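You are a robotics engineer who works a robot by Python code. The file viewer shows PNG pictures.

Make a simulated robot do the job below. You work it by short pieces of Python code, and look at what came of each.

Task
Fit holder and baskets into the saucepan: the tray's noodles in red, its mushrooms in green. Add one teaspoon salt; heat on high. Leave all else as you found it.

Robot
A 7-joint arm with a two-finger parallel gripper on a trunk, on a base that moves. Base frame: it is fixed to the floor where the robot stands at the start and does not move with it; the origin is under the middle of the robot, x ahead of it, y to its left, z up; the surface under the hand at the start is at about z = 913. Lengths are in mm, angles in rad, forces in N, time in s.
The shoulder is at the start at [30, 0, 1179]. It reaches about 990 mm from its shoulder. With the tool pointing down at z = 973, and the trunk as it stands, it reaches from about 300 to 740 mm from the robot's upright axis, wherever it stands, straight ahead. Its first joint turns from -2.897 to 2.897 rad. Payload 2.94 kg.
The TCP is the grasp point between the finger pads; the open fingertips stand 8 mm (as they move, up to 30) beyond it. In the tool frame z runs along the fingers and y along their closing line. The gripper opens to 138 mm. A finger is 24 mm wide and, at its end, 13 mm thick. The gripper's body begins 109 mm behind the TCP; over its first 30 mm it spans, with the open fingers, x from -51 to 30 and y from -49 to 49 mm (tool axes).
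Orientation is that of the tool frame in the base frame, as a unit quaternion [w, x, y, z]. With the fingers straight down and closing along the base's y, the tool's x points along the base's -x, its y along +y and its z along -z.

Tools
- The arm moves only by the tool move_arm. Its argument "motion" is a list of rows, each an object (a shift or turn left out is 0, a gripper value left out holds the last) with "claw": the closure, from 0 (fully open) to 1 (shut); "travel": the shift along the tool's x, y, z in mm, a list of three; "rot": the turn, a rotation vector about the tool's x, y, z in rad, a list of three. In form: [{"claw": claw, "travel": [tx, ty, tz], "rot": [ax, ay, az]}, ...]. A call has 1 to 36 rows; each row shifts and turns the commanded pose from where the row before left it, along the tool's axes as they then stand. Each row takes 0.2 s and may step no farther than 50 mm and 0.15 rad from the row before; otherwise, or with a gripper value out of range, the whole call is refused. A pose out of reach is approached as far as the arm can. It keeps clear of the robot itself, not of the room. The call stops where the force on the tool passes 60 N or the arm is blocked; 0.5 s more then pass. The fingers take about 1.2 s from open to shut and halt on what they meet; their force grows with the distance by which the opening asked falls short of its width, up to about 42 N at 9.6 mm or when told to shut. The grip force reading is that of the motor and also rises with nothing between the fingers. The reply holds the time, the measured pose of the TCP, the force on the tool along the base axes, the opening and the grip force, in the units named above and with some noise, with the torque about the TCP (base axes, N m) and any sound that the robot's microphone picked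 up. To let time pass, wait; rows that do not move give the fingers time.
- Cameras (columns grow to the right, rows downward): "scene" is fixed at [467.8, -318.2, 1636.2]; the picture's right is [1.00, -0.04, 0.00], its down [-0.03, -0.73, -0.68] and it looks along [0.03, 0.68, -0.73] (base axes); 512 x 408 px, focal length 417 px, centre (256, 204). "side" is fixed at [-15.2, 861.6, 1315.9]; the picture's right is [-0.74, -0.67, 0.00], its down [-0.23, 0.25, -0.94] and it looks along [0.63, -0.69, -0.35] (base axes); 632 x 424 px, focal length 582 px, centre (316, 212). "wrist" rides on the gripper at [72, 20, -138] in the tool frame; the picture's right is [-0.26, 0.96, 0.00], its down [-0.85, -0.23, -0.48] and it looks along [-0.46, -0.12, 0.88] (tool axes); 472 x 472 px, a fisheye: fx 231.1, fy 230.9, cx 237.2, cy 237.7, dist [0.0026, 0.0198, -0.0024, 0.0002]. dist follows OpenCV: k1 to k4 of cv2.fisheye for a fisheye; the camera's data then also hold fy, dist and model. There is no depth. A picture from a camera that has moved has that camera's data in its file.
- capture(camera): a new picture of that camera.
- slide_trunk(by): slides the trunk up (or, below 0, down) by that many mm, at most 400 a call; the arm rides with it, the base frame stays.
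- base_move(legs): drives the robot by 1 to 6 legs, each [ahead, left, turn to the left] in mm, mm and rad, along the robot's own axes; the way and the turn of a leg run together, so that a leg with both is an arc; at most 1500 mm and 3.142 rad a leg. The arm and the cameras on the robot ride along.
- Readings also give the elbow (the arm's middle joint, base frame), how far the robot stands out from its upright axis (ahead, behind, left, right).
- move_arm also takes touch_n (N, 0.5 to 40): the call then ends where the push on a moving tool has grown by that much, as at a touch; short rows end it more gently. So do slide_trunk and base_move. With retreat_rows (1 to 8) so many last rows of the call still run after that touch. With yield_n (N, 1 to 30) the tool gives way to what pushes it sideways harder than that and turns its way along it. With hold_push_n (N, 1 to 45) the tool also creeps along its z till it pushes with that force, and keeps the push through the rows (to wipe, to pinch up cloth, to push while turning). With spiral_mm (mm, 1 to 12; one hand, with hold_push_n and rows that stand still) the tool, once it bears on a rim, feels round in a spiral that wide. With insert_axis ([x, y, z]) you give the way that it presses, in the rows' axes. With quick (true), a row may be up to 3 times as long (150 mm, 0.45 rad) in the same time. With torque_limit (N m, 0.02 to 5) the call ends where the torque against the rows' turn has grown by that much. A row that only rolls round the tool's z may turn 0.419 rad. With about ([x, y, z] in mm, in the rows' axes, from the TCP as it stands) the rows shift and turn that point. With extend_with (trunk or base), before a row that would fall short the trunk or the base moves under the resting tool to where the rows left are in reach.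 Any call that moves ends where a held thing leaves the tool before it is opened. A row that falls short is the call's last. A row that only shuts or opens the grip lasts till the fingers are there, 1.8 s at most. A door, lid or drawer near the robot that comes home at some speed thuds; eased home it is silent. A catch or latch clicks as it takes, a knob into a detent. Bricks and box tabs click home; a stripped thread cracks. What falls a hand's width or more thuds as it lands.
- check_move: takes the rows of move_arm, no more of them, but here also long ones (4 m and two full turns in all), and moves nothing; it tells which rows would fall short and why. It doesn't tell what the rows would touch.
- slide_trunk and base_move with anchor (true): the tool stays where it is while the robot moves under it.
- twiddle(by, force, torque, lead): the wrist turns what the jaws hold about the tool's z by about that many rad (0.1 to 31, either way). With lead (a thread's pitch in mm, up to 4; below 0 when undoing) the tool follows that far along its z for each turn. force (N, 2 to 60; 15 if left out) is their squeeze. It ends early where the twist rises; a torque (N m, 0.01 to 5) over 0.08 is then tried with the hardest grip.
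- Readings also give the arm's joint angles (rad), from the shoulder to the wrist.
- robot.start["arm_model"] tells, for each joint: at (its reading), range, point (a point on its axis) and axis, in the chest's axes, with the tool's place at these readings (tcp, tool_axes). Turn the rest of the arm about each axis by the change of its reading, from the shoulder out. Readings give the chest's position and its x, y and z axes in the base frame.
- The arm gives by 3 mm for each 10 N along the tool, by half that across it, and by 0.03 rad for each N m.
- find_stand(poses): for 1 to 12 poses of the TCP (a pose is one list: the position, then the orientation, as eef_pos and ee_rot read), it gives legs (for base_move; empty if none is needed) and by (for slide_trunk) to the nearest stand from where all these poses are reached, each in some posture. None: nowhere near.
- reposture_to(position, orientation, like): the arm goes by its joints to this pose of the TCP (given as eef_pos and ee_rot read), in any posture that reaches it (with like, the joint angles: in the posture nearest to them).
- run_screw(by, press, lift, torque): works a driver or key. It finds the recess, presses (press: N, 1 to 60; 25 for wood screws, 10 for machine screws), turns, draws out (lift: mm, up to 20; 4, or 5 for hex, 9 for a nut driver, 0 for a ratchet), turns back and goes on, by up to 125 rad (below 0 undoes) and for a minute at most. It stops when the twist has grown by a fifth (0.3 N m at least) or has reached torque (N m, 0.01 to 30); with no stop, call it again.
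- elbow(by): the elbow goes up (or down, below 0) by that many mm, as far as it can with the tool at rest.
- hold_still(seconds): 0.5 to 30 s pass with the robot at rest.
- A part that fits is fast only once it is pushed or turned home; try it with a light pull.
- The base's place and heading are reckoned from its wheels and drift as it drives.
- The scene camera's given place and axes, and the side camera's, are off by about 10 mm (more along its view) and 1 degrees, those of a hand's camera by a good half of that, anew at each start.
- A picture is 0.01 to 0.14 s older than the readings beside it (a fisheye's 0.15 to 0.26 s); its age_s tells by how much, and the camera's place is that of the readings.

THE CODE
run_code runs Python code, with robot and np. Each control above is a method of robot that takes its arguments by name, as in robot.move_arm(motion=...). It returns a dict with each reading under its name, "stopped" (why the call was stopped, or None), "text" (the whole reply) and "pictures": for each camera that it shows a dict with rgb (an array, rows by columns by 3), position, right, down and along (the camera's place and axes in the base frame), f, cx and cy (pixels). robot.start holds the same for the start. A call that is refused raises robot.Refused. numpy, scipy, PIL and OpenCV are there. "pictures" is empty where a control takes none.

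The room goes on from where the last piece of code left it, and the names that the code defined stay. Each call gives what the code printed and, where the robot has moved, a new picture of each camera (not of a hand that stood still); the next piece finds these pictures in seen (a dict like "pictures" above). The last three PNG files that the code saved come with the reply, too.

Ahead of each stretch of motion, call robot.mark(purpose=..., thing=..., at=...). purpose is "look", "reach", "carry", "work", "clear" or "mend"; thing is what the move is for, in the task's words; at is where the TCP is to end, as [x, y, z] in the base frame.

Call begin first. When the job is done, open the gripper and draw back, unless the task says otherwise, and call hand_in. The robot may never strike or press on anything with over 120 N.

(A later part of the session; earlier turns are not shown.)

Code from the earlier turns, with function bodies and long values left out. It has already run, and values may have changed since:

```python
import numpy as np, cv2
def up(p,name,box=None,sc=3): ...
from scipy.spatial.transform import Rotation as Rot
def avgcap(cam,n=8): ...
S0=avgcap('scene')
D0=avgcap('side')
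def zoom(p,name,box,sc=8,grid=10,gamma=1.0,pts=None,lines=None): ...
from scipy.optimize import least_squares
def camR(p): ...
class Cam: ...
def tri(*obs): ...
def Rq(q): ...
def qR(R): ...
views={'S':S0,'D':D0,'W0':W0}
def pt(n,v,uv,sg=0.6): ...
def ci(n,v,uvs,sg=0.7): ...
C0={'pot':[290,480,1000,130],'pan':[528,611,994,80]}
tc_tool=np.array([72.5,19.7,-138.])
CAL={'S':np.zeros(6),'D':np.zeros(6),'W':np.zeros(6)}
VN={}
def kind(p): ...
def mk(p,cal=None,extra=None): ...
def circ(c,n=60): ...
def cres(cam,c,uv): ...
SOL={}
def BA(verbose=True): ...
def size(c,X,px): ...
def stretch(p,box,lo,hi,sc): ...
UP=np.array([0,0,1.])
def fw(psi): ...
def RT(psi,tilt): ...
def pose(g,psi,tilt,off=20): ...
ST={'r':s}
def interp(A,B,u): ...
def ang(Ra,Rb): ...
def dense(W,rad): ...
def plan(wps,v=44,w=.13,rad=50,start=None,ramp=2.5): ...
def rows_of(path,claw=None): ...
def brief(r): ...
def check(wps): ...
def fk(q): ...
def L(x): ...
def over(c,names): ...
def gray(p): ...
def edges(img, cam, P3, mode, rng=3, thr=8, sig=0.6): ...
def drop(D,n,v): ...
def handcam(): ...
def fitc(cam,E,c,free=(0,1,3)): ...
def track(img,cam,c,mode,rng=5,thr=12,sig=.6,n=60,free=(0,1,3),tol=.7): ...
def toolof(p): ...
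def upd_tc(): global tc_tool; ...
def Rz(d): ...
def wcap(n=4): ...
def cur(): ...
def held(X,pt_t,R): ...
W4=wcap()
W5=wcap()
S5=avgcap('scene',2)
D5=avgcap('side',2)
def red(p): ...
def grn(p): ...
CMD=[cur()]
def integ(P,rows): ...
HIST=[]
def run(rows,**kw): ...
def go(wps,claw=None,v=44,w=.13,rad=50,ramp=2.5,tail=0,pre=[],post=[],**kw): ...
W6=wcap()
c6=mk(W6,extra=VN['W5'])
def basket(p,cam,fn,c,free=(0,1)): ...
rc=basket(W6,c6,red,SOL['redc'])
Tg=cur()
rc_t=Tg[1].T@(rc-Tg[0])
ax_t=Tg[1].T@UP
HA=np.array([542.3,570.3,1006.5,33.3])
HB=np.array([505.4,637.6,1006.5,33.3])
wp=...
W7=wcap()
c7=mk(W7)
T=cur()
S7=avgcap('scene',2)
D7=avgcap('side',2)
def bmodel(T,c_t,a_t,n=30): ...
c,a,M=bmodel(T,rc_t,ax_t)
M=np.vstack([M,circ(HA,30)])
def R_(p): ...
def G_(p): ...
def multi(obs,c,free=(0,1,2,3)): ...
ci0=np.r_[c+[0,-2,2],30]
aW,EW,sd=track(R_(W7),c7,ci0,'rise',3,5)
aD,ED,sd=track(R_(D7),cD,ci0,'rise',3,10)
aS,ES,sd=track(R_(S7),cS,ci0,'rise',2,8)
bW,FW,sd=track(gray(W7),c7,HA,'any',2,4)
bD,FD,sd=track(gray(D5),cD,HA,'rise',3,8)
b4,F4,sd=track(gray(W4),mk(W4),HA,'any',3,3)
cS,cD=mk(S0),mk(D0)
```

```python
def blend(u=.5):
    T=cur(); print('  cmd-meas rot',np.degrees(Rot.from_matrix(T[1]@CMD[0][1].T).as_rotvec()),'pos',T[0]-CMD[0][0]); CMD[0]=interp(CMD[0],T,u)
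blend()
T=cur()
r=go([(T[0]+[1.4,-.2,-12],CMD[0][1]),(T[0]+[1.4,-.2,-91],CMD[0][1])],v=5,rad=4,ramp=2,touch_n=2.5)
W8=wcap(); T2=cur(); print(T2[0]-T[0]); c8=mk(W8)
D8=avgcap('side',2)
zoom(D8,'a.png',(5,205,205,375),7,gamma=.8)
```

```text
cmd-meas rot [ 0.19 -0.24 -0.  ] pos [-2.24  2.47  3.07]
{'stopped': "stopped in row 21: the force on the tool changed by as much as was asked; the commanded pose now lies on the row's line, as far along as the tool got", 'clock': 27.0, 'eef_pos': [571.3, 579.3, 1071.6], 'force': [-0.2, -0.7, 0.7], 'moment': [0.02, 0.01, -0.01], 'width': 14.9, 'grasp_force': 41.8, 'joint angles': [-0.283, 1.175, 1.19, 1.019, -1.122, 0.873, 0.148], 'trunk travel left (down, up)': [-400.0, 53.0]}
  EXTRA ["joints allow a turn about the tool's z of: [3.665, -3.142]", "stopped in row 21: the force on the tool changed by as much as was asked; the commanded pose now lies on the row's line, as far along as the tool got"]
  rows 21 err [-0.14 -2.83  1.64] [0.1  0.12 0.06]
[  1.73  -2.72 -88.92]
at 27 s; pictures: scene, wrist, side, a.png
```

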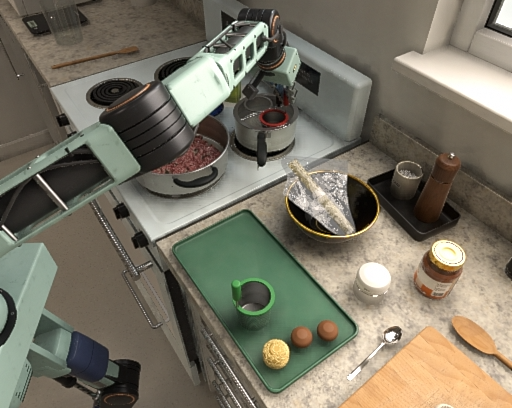

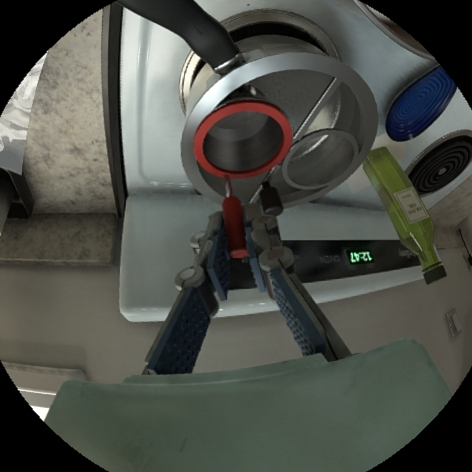

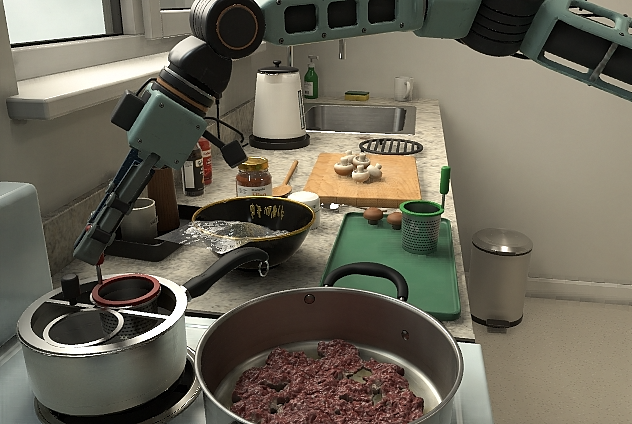

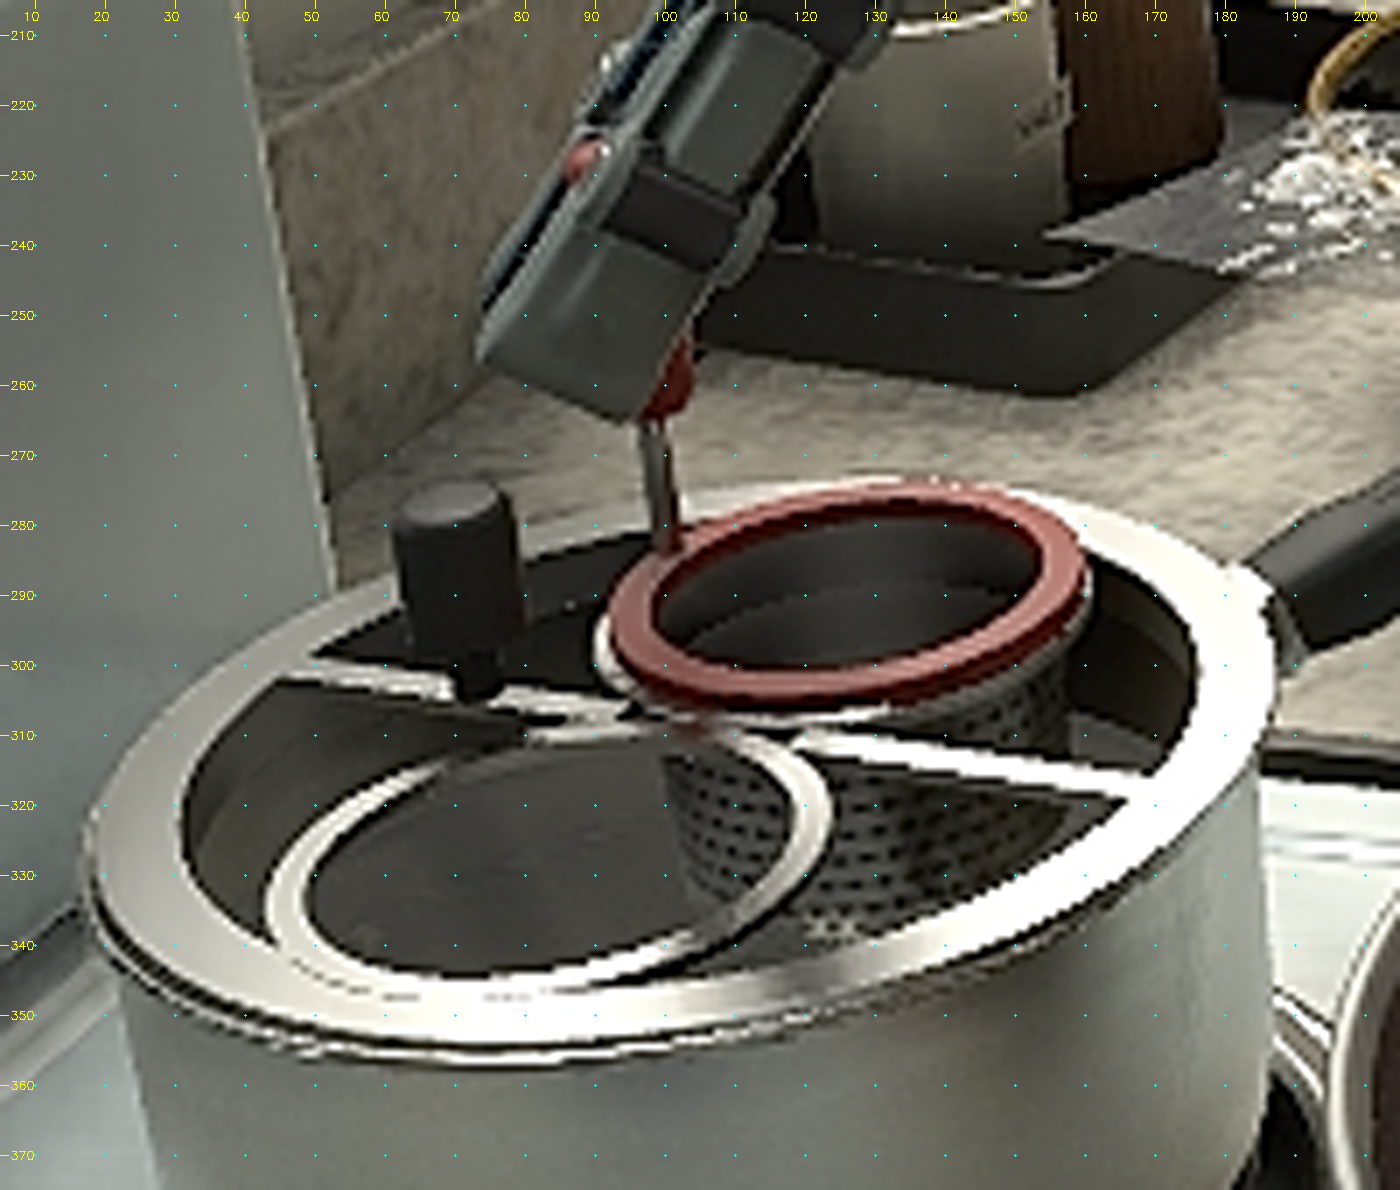

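```python
blend(); T=cur()
GH=SOL['greentop']-[0,0,19]
Gp=pose(GH,35,35,15); Gp=(Gp[0]-.8*Gp[1][:,1],Gp[1])
back=(T[0]-45*T[1][:,2]+[0,0,25],T[1])
wp=[back,(Gp[0]-75*Gp[1][:,2]+[0,0,5],Gp[1]),Gp]
check(wp)
robot.mark(purpose='clear',thing='red basket',at=L(back[0]))
r=run([{'claw':0.70}])
robot.mark(purpose='reach',thing='green basket',at=L(Gp[0]))
r=go(wp,rad=[30,35],tail=1)
W9=wcap(); c9=mk(W9); T=cur(); print(T[1].T@(GH-T[0]))
zoom(W9,'a.png',(0,0,472,400),3,grid=20,gamma=.8,pts=np.vstack([over(c9,['greentop','saltc','mill']),c9.proj(circ(np.r_[SOL['greenc'],37],30))]))
```

```text
cmd-meas rot [ 0.13  0.02 -0.05] pos [0.47 0.3  0.44]
every row is in reach
{'stopped': None, 'clock': 27.8, 'eef_pos': [571.3, 579.3, 1071.5], 'force': [0.9, -0.2, 0.4], 'moment': [-0.01, -0.04, 0.0], 'width': 40.9, 'grasp_force': 0.1, 'joint angles': [-0.283, 1.175, 1.19, 1.019, -1.122, 0.873, 0.148], 'trunk travel left (down, up)': [-400.0, 53.0]}
  EXTRA ['mean force: [0.11, 0.14, 0.04]', "joints allow a turn about the tool's z of: [3.665, -3.142]"]
{'stopped': None, 'clock': 32.3, 'eef_pos': [443.6, 38.6, 1052.5], 'force': [0.0, 0.3, 0.3], 'moment': [0.0, -0.01, 0.01], 'width': 40.9, 'grasp_force': 0.0, 'joint angles': [1.52, 0.82, 1.653, 2.447, -1.227, 0.469, 0.377], 'trunk travel left (down, up)': [-400.0, 53.0]}
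  EXTRA ["joints allow a turn about the tool's z of: [4.712, -3.491]"]
  rows 19 err [-0.38  1.28 -1.77] [ 0.2   0.02 -0.01]
[ 0.82  0.78 13.65]
at 32 s; pictures: scene, wrist, side, a.png
```

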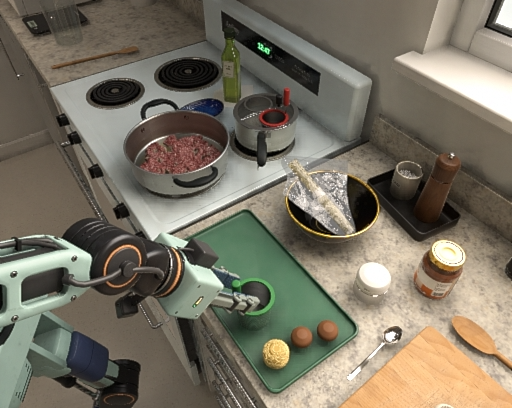

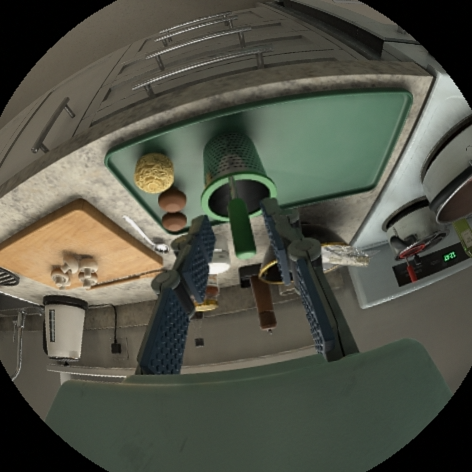

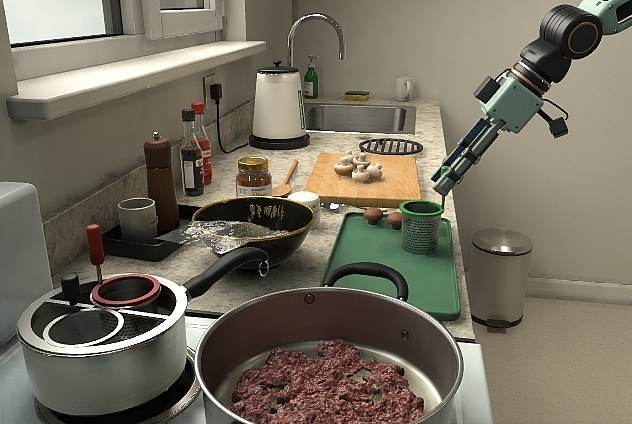

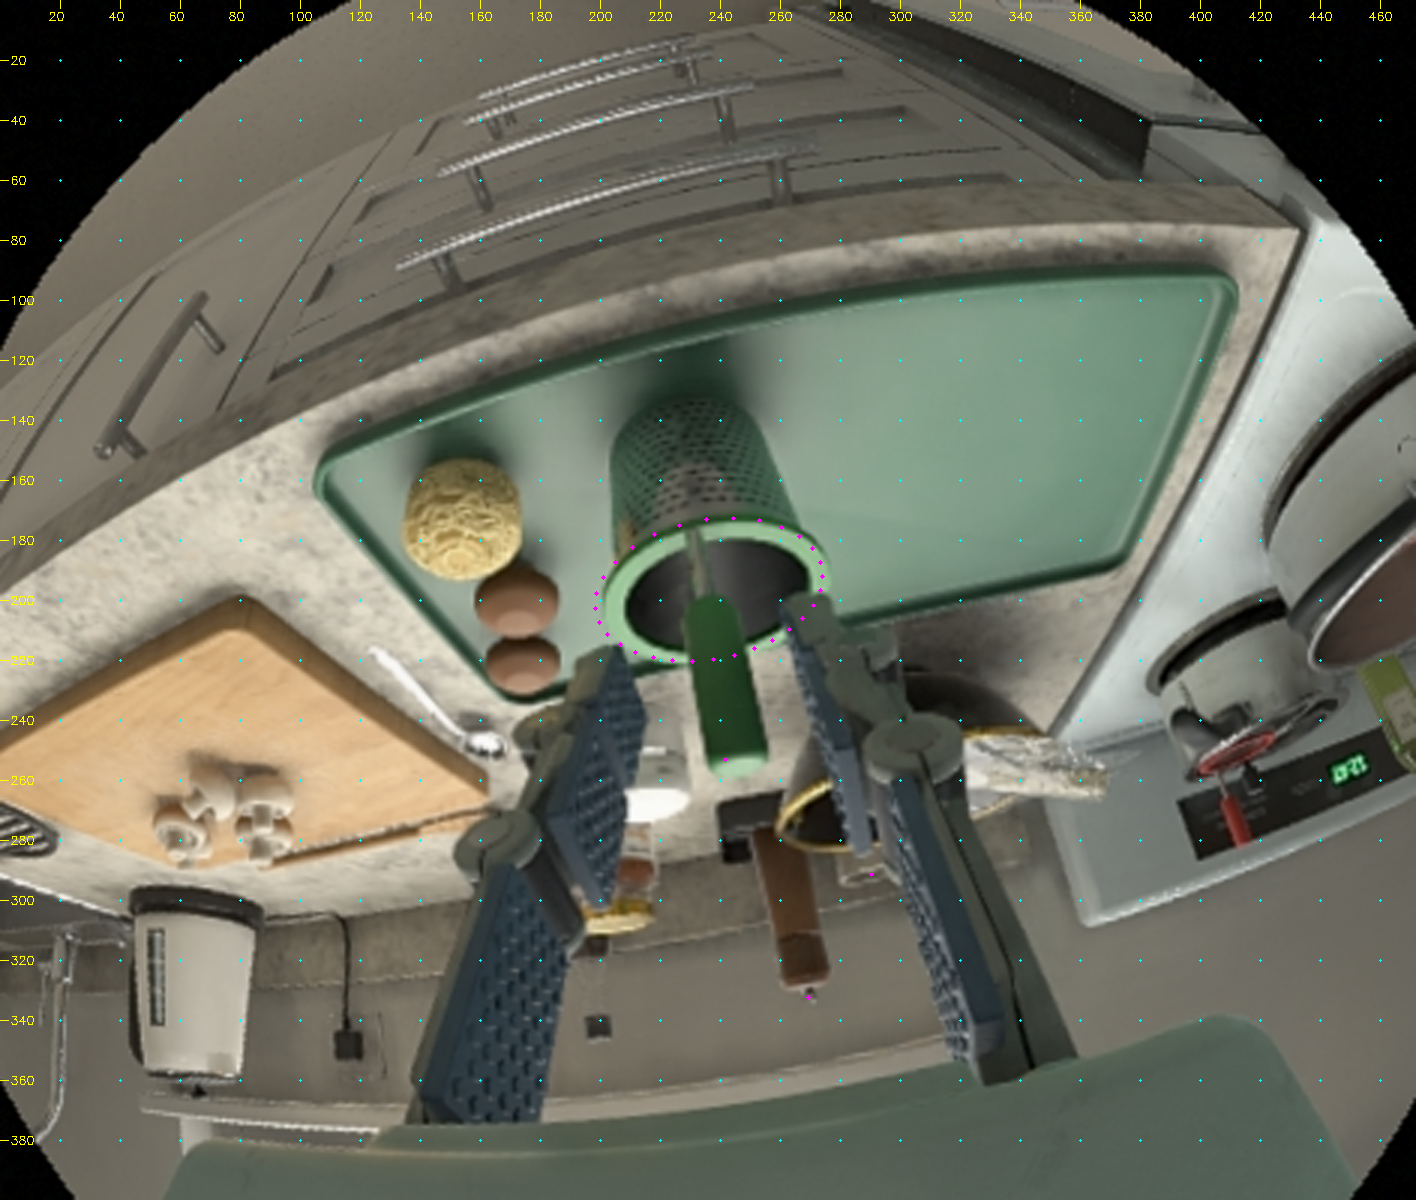

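```python
ch=handcam()
line=ch.proj(np.array([[x,0,10.] for x in np.linspace(-25,40,30)]))
zoom(W6,'a.png',(185,165,295,275),8,gamma=.8,pts=line)
zoom(W9,'b.png',(110,140,295,275),7,gamma=.8,pts=line)
print(upd_tc(),tc_tool)
```

```text
[[  73.4    19.8  -137.8 ]
 [  73.49   19.88 -138.32]
 [  74.33   20.33 -138.3 ]
 [  73.19   19.09 -138.55]
 [  72.01   18.88 -137.61]
 [  73.08   20.49 -137.77]
 [  72.82   19.26 -138.65]
 [  73.     21.15 -137.83]
 [  73.09   19.73 -138.22]
 [  72.28   18.73 -138.48]] [  73.07   19.73 -138.15]
at 32 s; pictures: a.png, b.png
```

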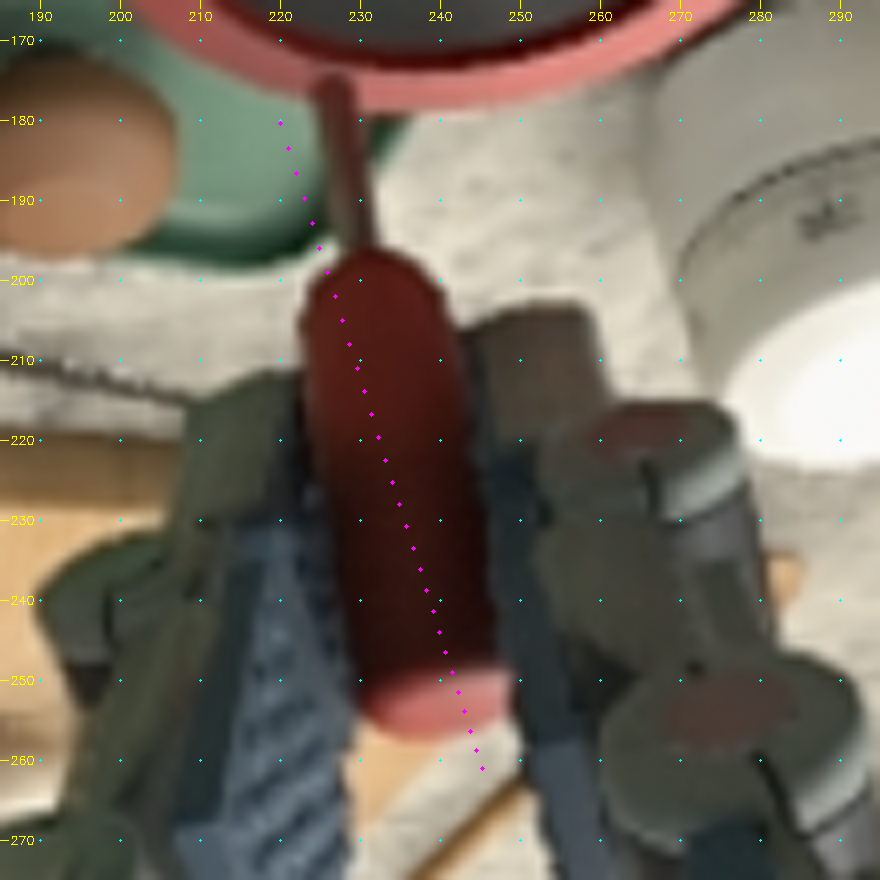

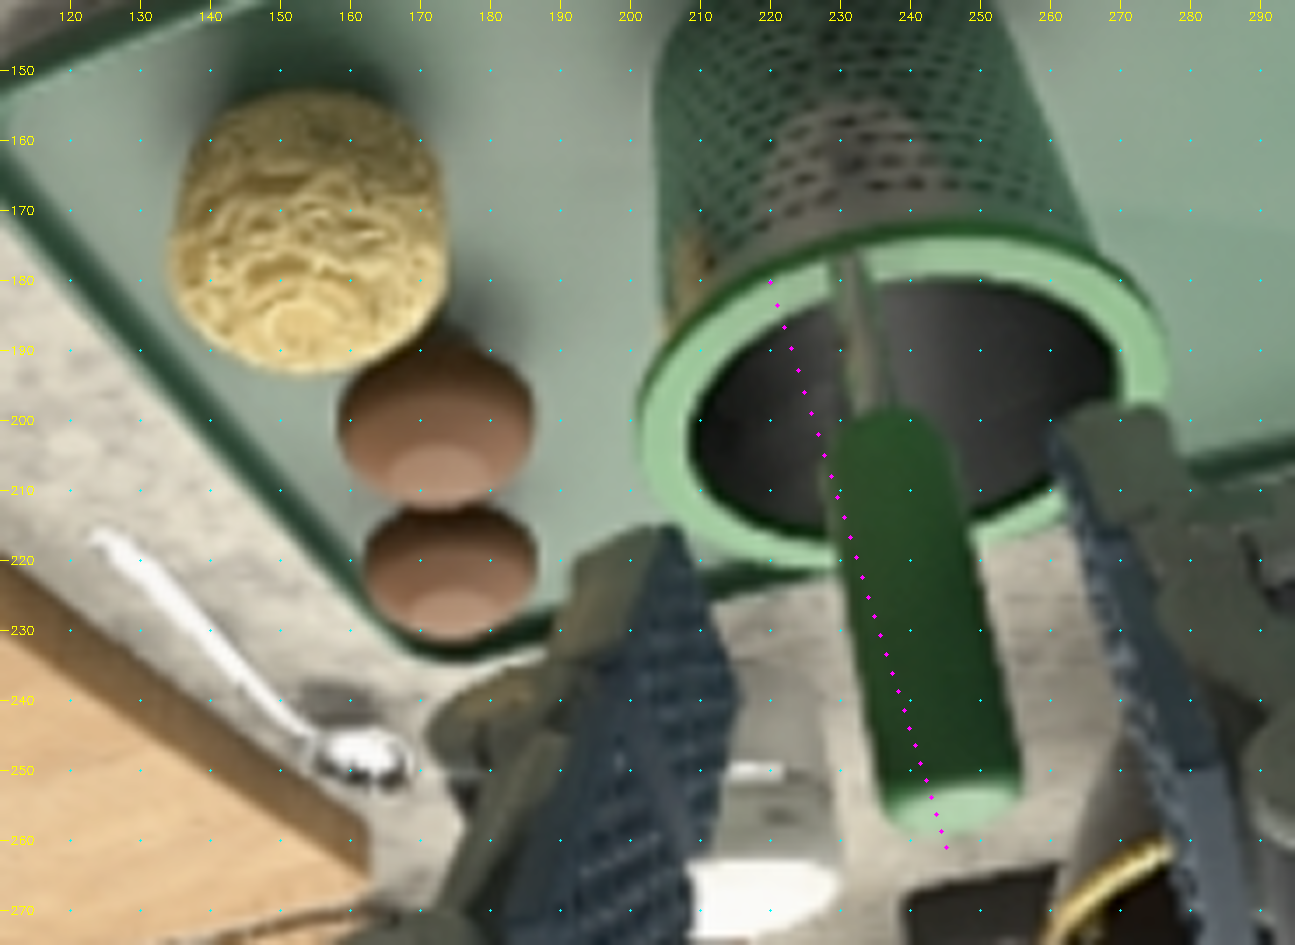

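```python
blend()
r=run([{'travel':[0,3.6,0],'claw':.76},{'claw':1.0}])
W10=wcap(); c10=mk(W10); Tg=cur(); D10=avgcap('side',2); S10=avgcap('scene',2)
a,E,sd=track(G_(W10),c10,np.r_[SOL['greenc'][:2],991.3,30.3],'rise',4,10); print(a,len(E),sd)
a9,E9,sd=track(G_(W9),c9,np.r_[SOL['greenc'][:2],991.3,30.3],'rise',4,10); print(a9,len(E9),sd)
b,F,sd=track(gray(D10),cD,SOL['B'],'rise',3,8); b0=track(gray(D5),cD,SOL['B'],'rise',3,8)[0]; print(b,b0,len(F),sd)
print(Tg[0],CMD[0][0])
```

```text
cmd-meas rot [ 0.17 -0.04  0.05] pos [ 0.57  0.72 -1.04]
{'stopped': None, 'clock': 33.2, 'eef_pos': [441.9, 40.3, 1052.6], 'force': [-0.7, -0.1, -0.2], 'moment': [-0.02, -0.02, -0.02], 'width': 14.9, 'grasp_force': 42.2, 'joint angles': [1.524, 0.81, 1.66, 2.457, -1.23, 0.463, 0.391], 'trunk travel left (down, up)': [-400.0, 53.0]}
  EXTRA ["joints allow a turn about the tool's z of: [4.712, -3.491]"]
[477.68  66.11 991.3   30.41] 39 0.12505989589765665
[478.07  65.5  991.3   30.53] 47 0.1445291417644764
[ 505.64  636.48 1006.82   32.96] [ 505.45  637.6  1006.82   32.95] 55 0.15029394951044434
[ 442.87   41.81 1052.31] [ 442.2    40.63 1053.75]
at 33 s; pictures: scene, wrist, side
```

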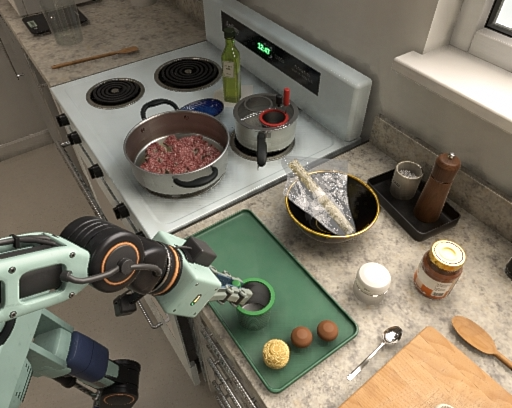

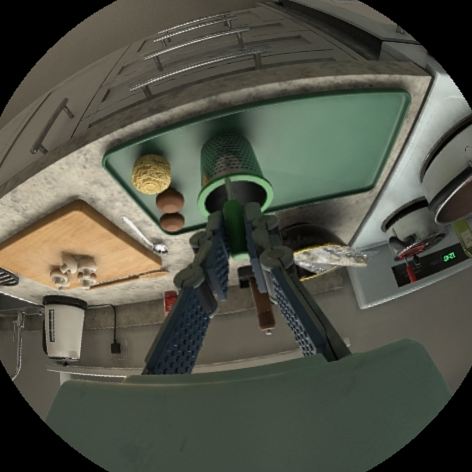

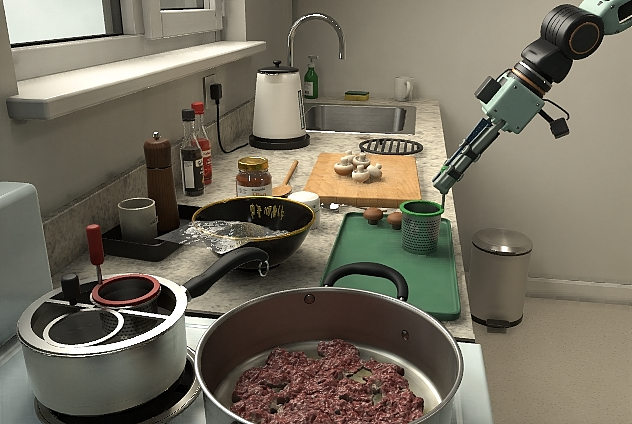

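```python
gc=np.array([477.5,66,991.5]); gc_t=Tg[1].T@(gc-Tg[0]); ax_t=Tg[1].T@UP; HB=b.copy()
wp=[held([478,85,1130],gc_t,Rz(1)@Tg[1]),held([503,620,1130],gc_t,Rz(15)@Tg[1]),held([HB[0],HB[1],1092],gc_t,Rz(15)@Tg[1])]
check(wp)
robot.mark(purpose='carry',thing='green basket',at=L(wp[-1][0]-[0,0,81]))
r=go(wp,rad=[55,28],tail=1)
W11=wcap(); c11=mk(W11); T=cur(); S11=avgcap('scene',2);D11=avgcap('side',2)
c,a,M=bmodel(T,gc_t,ax_t); print(c,a*75,T[0]-wp[-1][0])
ci0=np.r_[c,30.2]
aW,EW,sd=track(G_(W11),c11,ci0,'rise',3,5);print(aW,len(EW),sd)
aD,ED,sd=track(G_(D11),cD,ci0+[0,-1.5,0,0],'rise',3,10);print(aD,len(ED),sd)
aS,ES,sd=track(G_(S11),cS,ci0,'rise',2,8);print(aS,len(ES),sd)
print('rim',multi([(c11,EW),(cD,ED),(cS,ES)],ci0),multi([(cD,ED),(cS,ES)],ci0),HB)
M=np.vstack([M,circ(HB,30)])
zoom(D11,'a.png',(20,150,180,360),6,gamma=.8,pts=cD.proj(M))
zoom(W11,'b.png',(150,90,310,250),7,gamma=.8,pts=c11.proj(M))
```

```text
every row is in reach
{'stopped': None, 'clock': 37.4, 'eef_pos': [478.2, 604.8, 1153.8], 'force': [0.0, -0.1, 0.5], 'moment': [0.03, 0.01, 0.01], 'width': 14.9, 'grasp_force': 41.9, 'joint angles': [-0.428, 0.883, 1.031, 1.185, -1.08, 0.916, 0.63], 'trunk travel left (down, up)': [-400.0, 53.0]}
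  EXTRA ["joints allow a turn about the tool's z of: [3.316, -3.665]"]
  rows 19 err [-0.26  0.65  0.99] [-0.1  -0.09 -0.23]
[ 505.16  637.82 1092.44] [ 0.11  0.16 75.  ] [-0.52  1.58  0.55]
[ 504.97  637.74 1092.44   30.26] 39 0.22019266879064356
[ 508.02  633.44 1092.44   30.27] 60 0.14768716036598778
[ 503.77  638.91 1092.44   29.43] 48 0.13240223858987976
rim (array([ 502.96,  635.66, 1094.62,   29.83]), np.float64(0.22)) (array([ 503.41,  635.43, 1094.46,   29.91]), np.float64(0.18)) [ 505.64  636.48 1006.82   32.96]
at 37 s; pictures: scene, wrist, side, a.png, b.png
```

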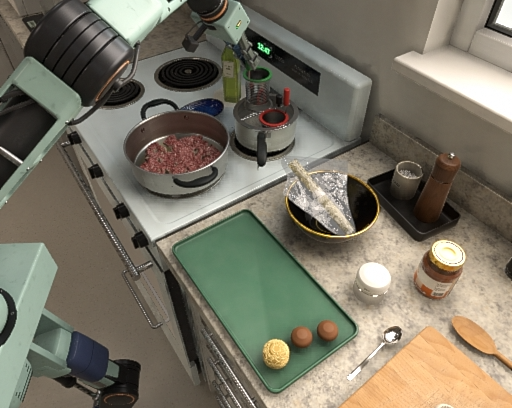

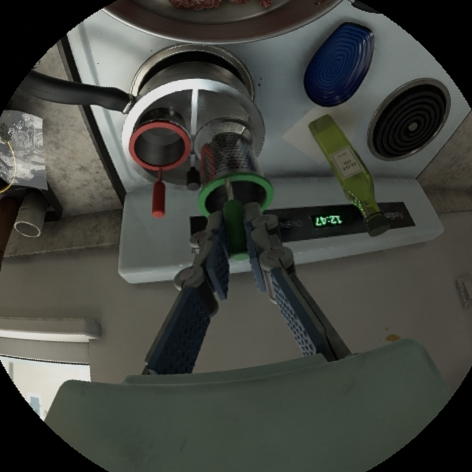

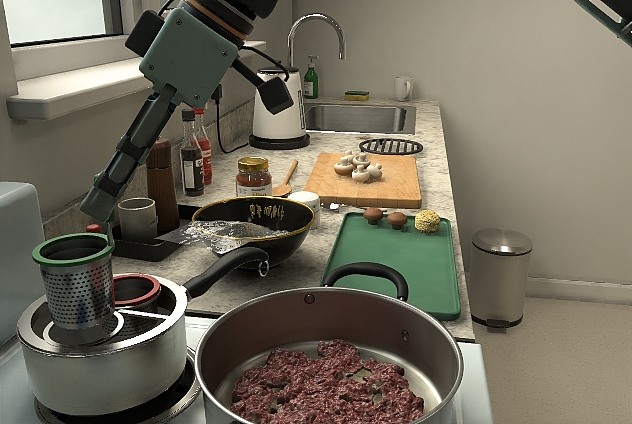

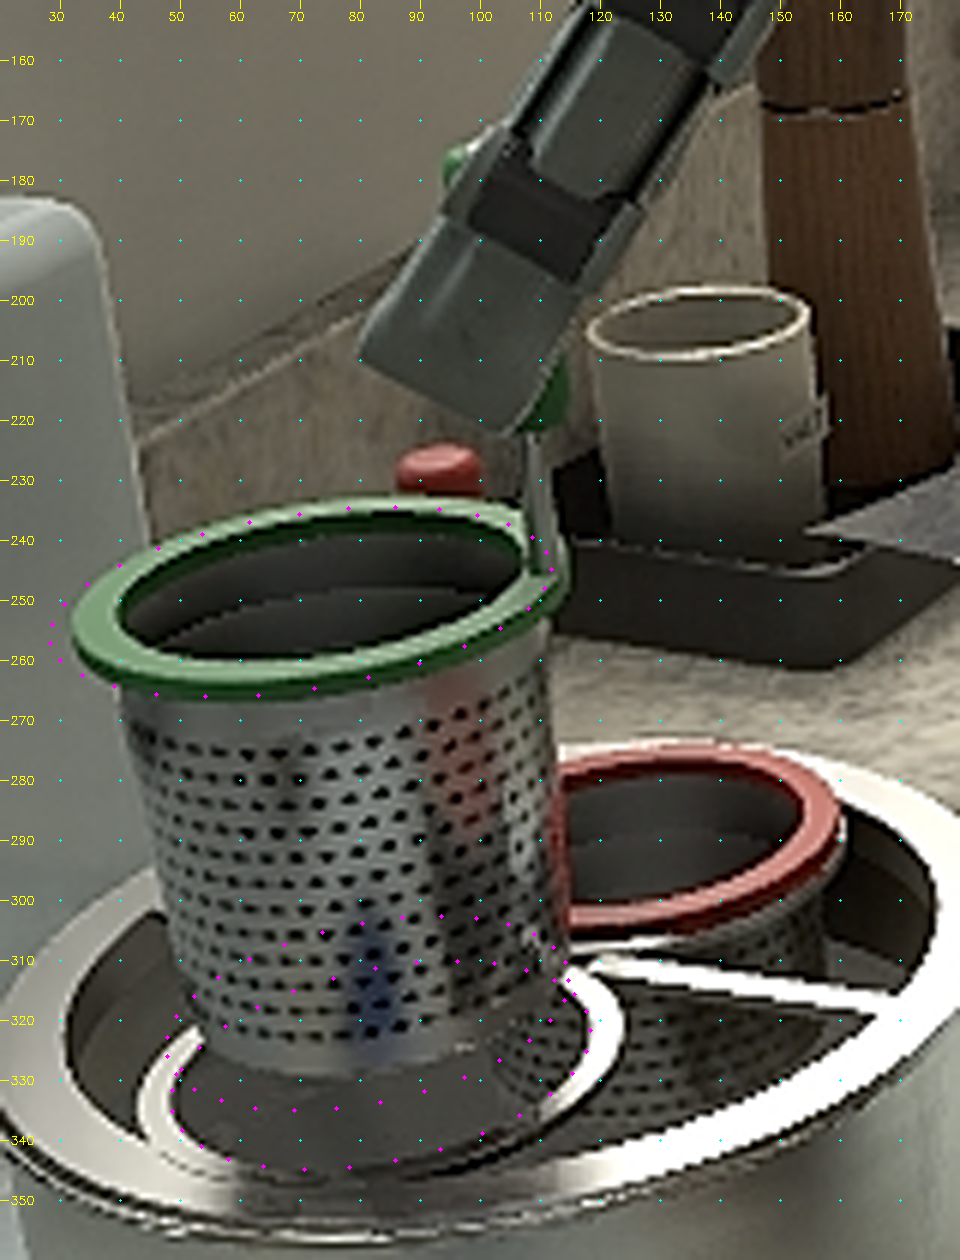

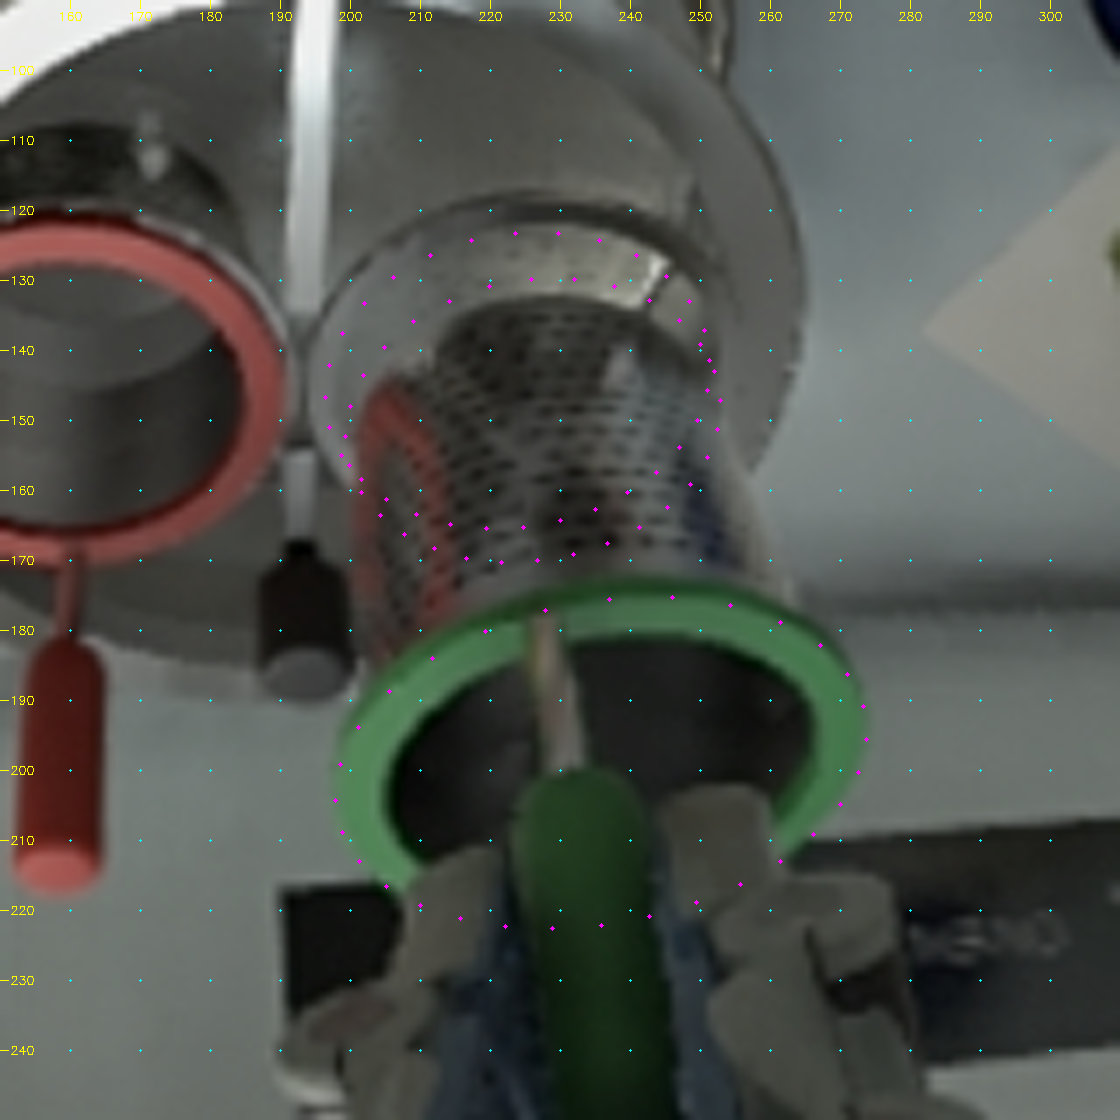

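```python
blend(); T=cur()
r=go([(T[0]+[2,1.5,-10],CMD[0][1]),(T[0]+[2,1.5,-87],CMD[0][1])],v=5,rad=4,ramp=2,touch_n=2.5)
W12=wcap(); T2=cur(); print(T2[0]-T[0]); c12=mk(W12)
D12=avgcap('side',2);S12=avgcap('scene',2)
zoom(D12,'a.png',(5,205,205,375),7,gamma=.8)
zoom(D12,'b.png',(315,190,455,250),10,gamma=.8)
zoom(S12,'c.png',(250,305,410,385),9,gamma=1.2)
```

```text
cmd-meas rot [-0.13  0.08 -0.22] pos [-0.52  1.58  0.55]
{'stopped': "stopped in row 20: the force on the tool changed by as much as was asked; the commanded pose now lies on the row's line, as far along as the tool got", 'clock': 42.0, 'eef_pos': [481.4, 606.3, 1070.2], 'force': [0.5, -0.4, 1.3], 'moment': [-0.03, 0.0, 0.02], 'width': 14.9, 'grasp_force': 42.1, 'joint angles': [-0.438, 0.949, 0.941, 1.288, -1.18, 0.766, 0.75], 'trunk travel left (down, up)': [-400.0, 54.0]}
  EXTRA ["joints allow a turn about the tool's z of: [3.491, -3.665]", "stopped in row 20: the force on the tool changed by as much as was asked; the commanded pose now lies on the row's line, as far along as the tool got"]
  rows 20 err [ 1.46 -0.93  3.84] [-0.04 -0.13 -0.12]
[  3.34  -0.35 -82.66]
at 42 s; pictures: scene, wrist, side, a.png, b.png, c.png
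```

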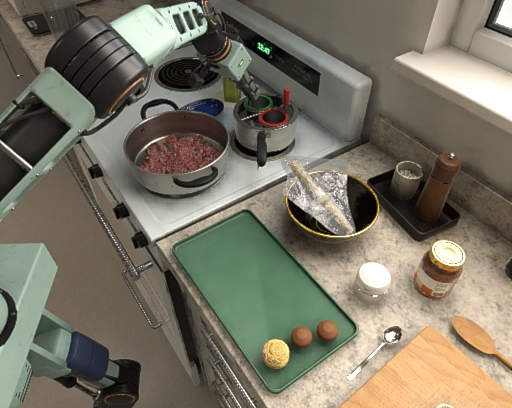

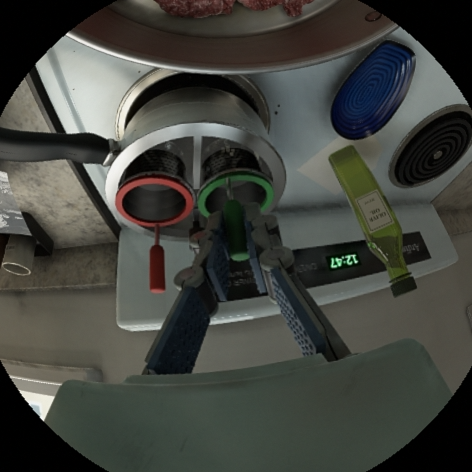

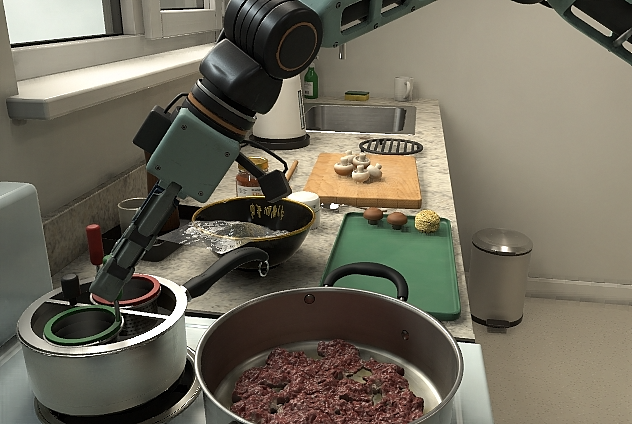

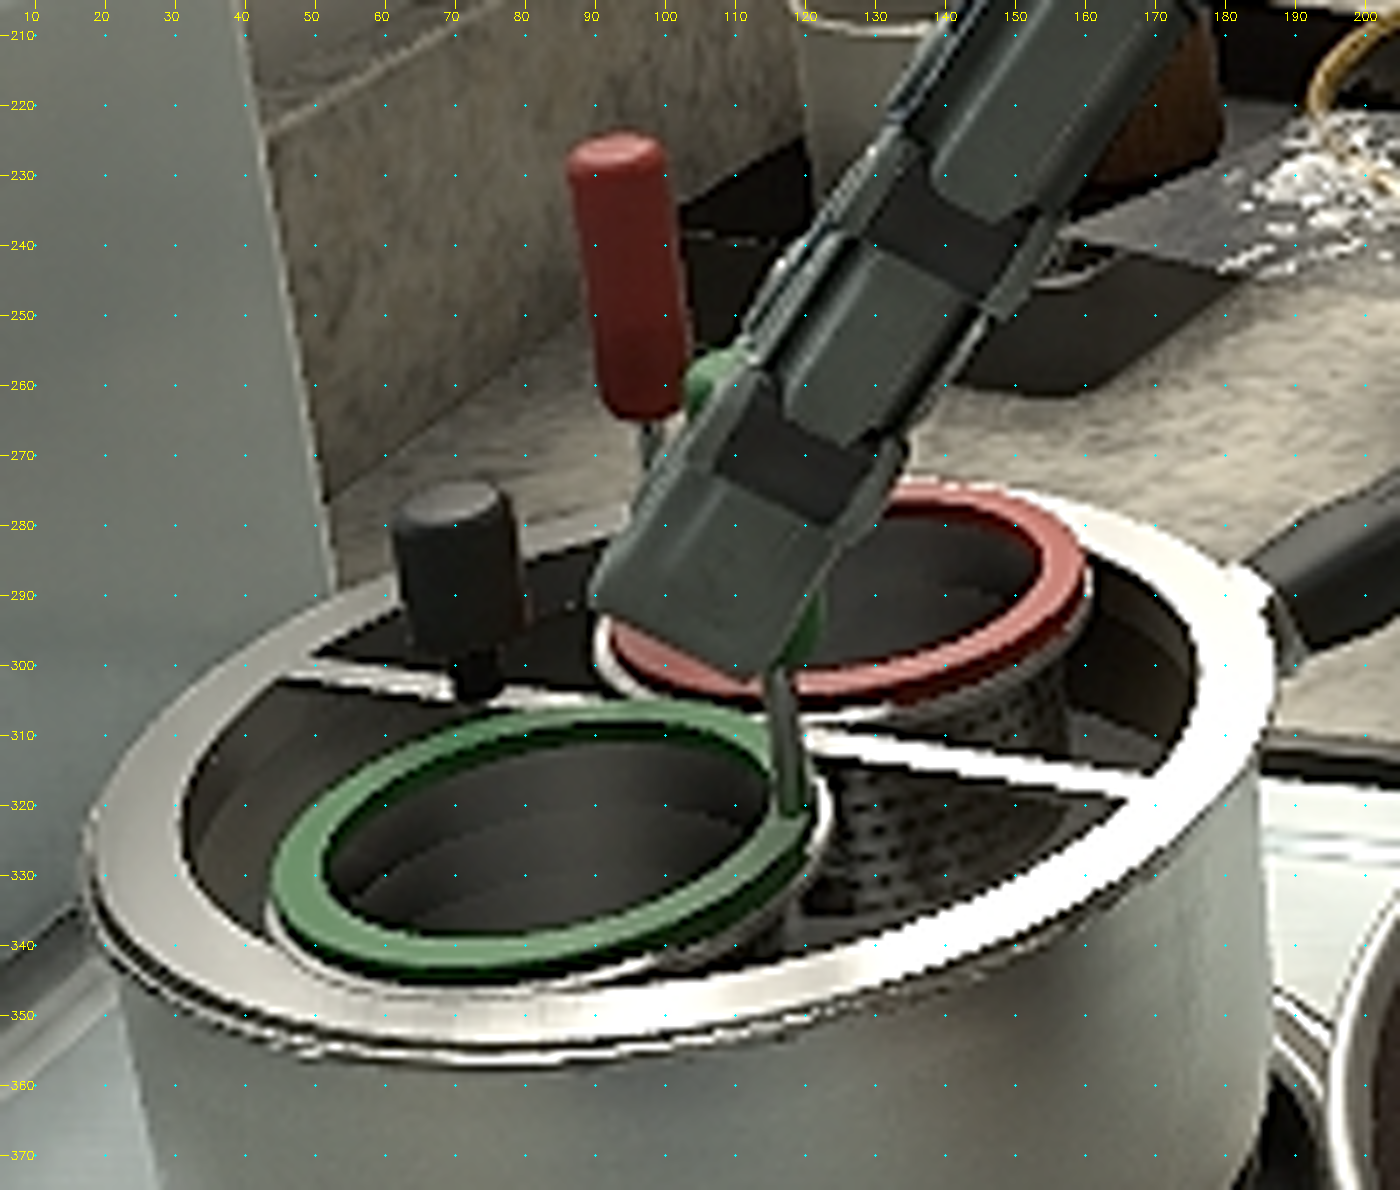

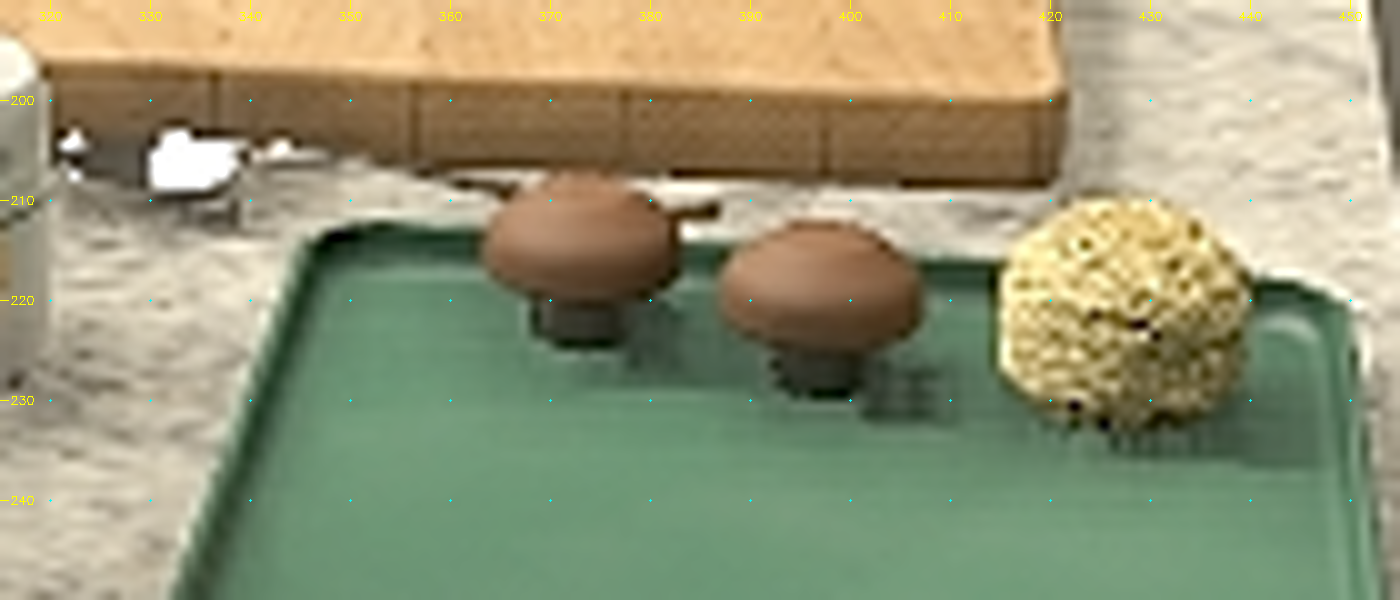

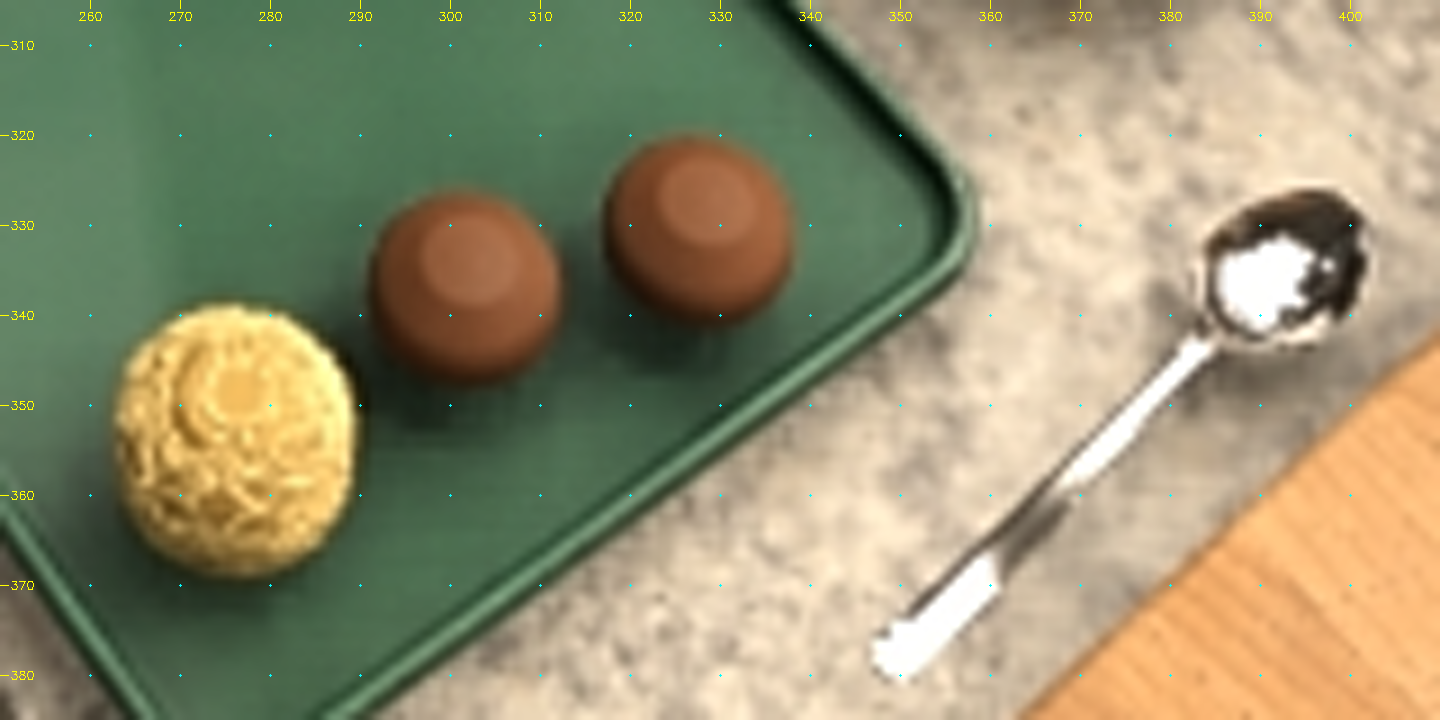

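```python
c5=mk(W5,extra=VN['W5'])
ND,e=tri((cS,(276.1,354)),(cD,(427.3,221.5)));print(ND,e,size(cS,ND,27),size(cD,ND,np.array([25.3,23.5])),tri((cS,(276.1,354)),(c9,(154.3,174))))
M1,e=tri((cS,(301.7,337)),(cD,(397.1,219.3)),(c5,(157.2,170)));print(M1,e,size(cS,M1,21.4),size(cD,M1,20.2))
M2,e=tri((cS,(327.6,330.5)),(cD,(373.2,214.5)),(c5,(190.9,184.2)));print(M2,e,size(cS,M2,21),size(cD,M2,19.8))
blend(); T=cur()
Gp=pose(ND+[0,0,1],30,30,21)
back=(T[0]-45*T[1][:,2]+[0,0,25],T[1])
wp=[back,(Gp[0]-110*Gp[1][:,2]+[0,0,25],Gp[1]),Gp]
check(wp)
robot.mark(purpose='clear',thing='green basket',at=L(back[0]))
r=run([{'claw':0.70}])
robot.mark(purpose='reach',thing='noodles',at=L(Gp[0]))
r=go(wp,claw=lambda i,n: .70 if i<5 else .5,rad=[30,60],tail=1)
W13=wcap(); c13=mk(W13); T=cur(); print(T[1].T@(ND-T[0]))
zoom(W13,'a.png',(100,130,360,350),5,grid=10,gamma=.8,pts=np.vstack([c13.proj(np.array([ND,M1,M2])),c13.proj(circ(np.r_[ND,22.5],30))]))
```

```text
[513.13 -16.73 934.33] [0.0, 0.0] 45.71588127512203 [46.36 43.07] (array([513.41, -15.96, 934.39]), [0.8, 0.8])
[559.65  12.27 934.47] [0.0, 0.2, 0.2] 37.30783242619611 37.3494752650511
[606.41  22.98 934.33] [0.2, 0.8, 1.0] 37.035431450323735 37.37136955784596
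  cmd-meas rot [-0.   -0.04 -0.07] pos [-0.12 -0.92  0.5 ]
every row is in reach
{'stopped': None, 'clock': 42.8, 'eef_pos': [481.3, 606.3, 1070.1], 'force': [-0.5, -0.6, -0.5], 'moment': [0.0, 0.02, 0.01], 'width': 41.7, 'grasp_force': 0.0, 'joint angles': [-0.438, 0.949, 0.941, 1.288, -1.18, 0.766, 0.75], 'trunk travel left (down, up)': [-400.0, 54.0]}
  EXTRA ['mean force: [-0.13, -0.29, 0.04]', "joints allow a turn about the tool's z of: [3.491, -3.665]"]
{'stopped': None, 'clock': 47.5, 'eef_pos': [506.6, -26.8, 958.4], 'force': [-0.2, -1.2, 15.3], 'moment': [-0.52, -0.34, -0.12], 'width': 69.3, 'grasp_force': 1.8, 'joint angles': [1.136, 0.737, 1.045, 2.253, -1.326, 0.236, 0.387], 'trunk travel left (down, up)': [-400.0, 54.0]}
  EXTRA ["joints allow a turn about the tool's z of: [5.061, -3.491]"]
  rows 21 err [ 2.56 -4.82  4.88] [-0.7  -1.05 -0.01]
[ 1.74  6.16 26.35]
at 48 s; pictures: scene, wrist, side, a.png
```

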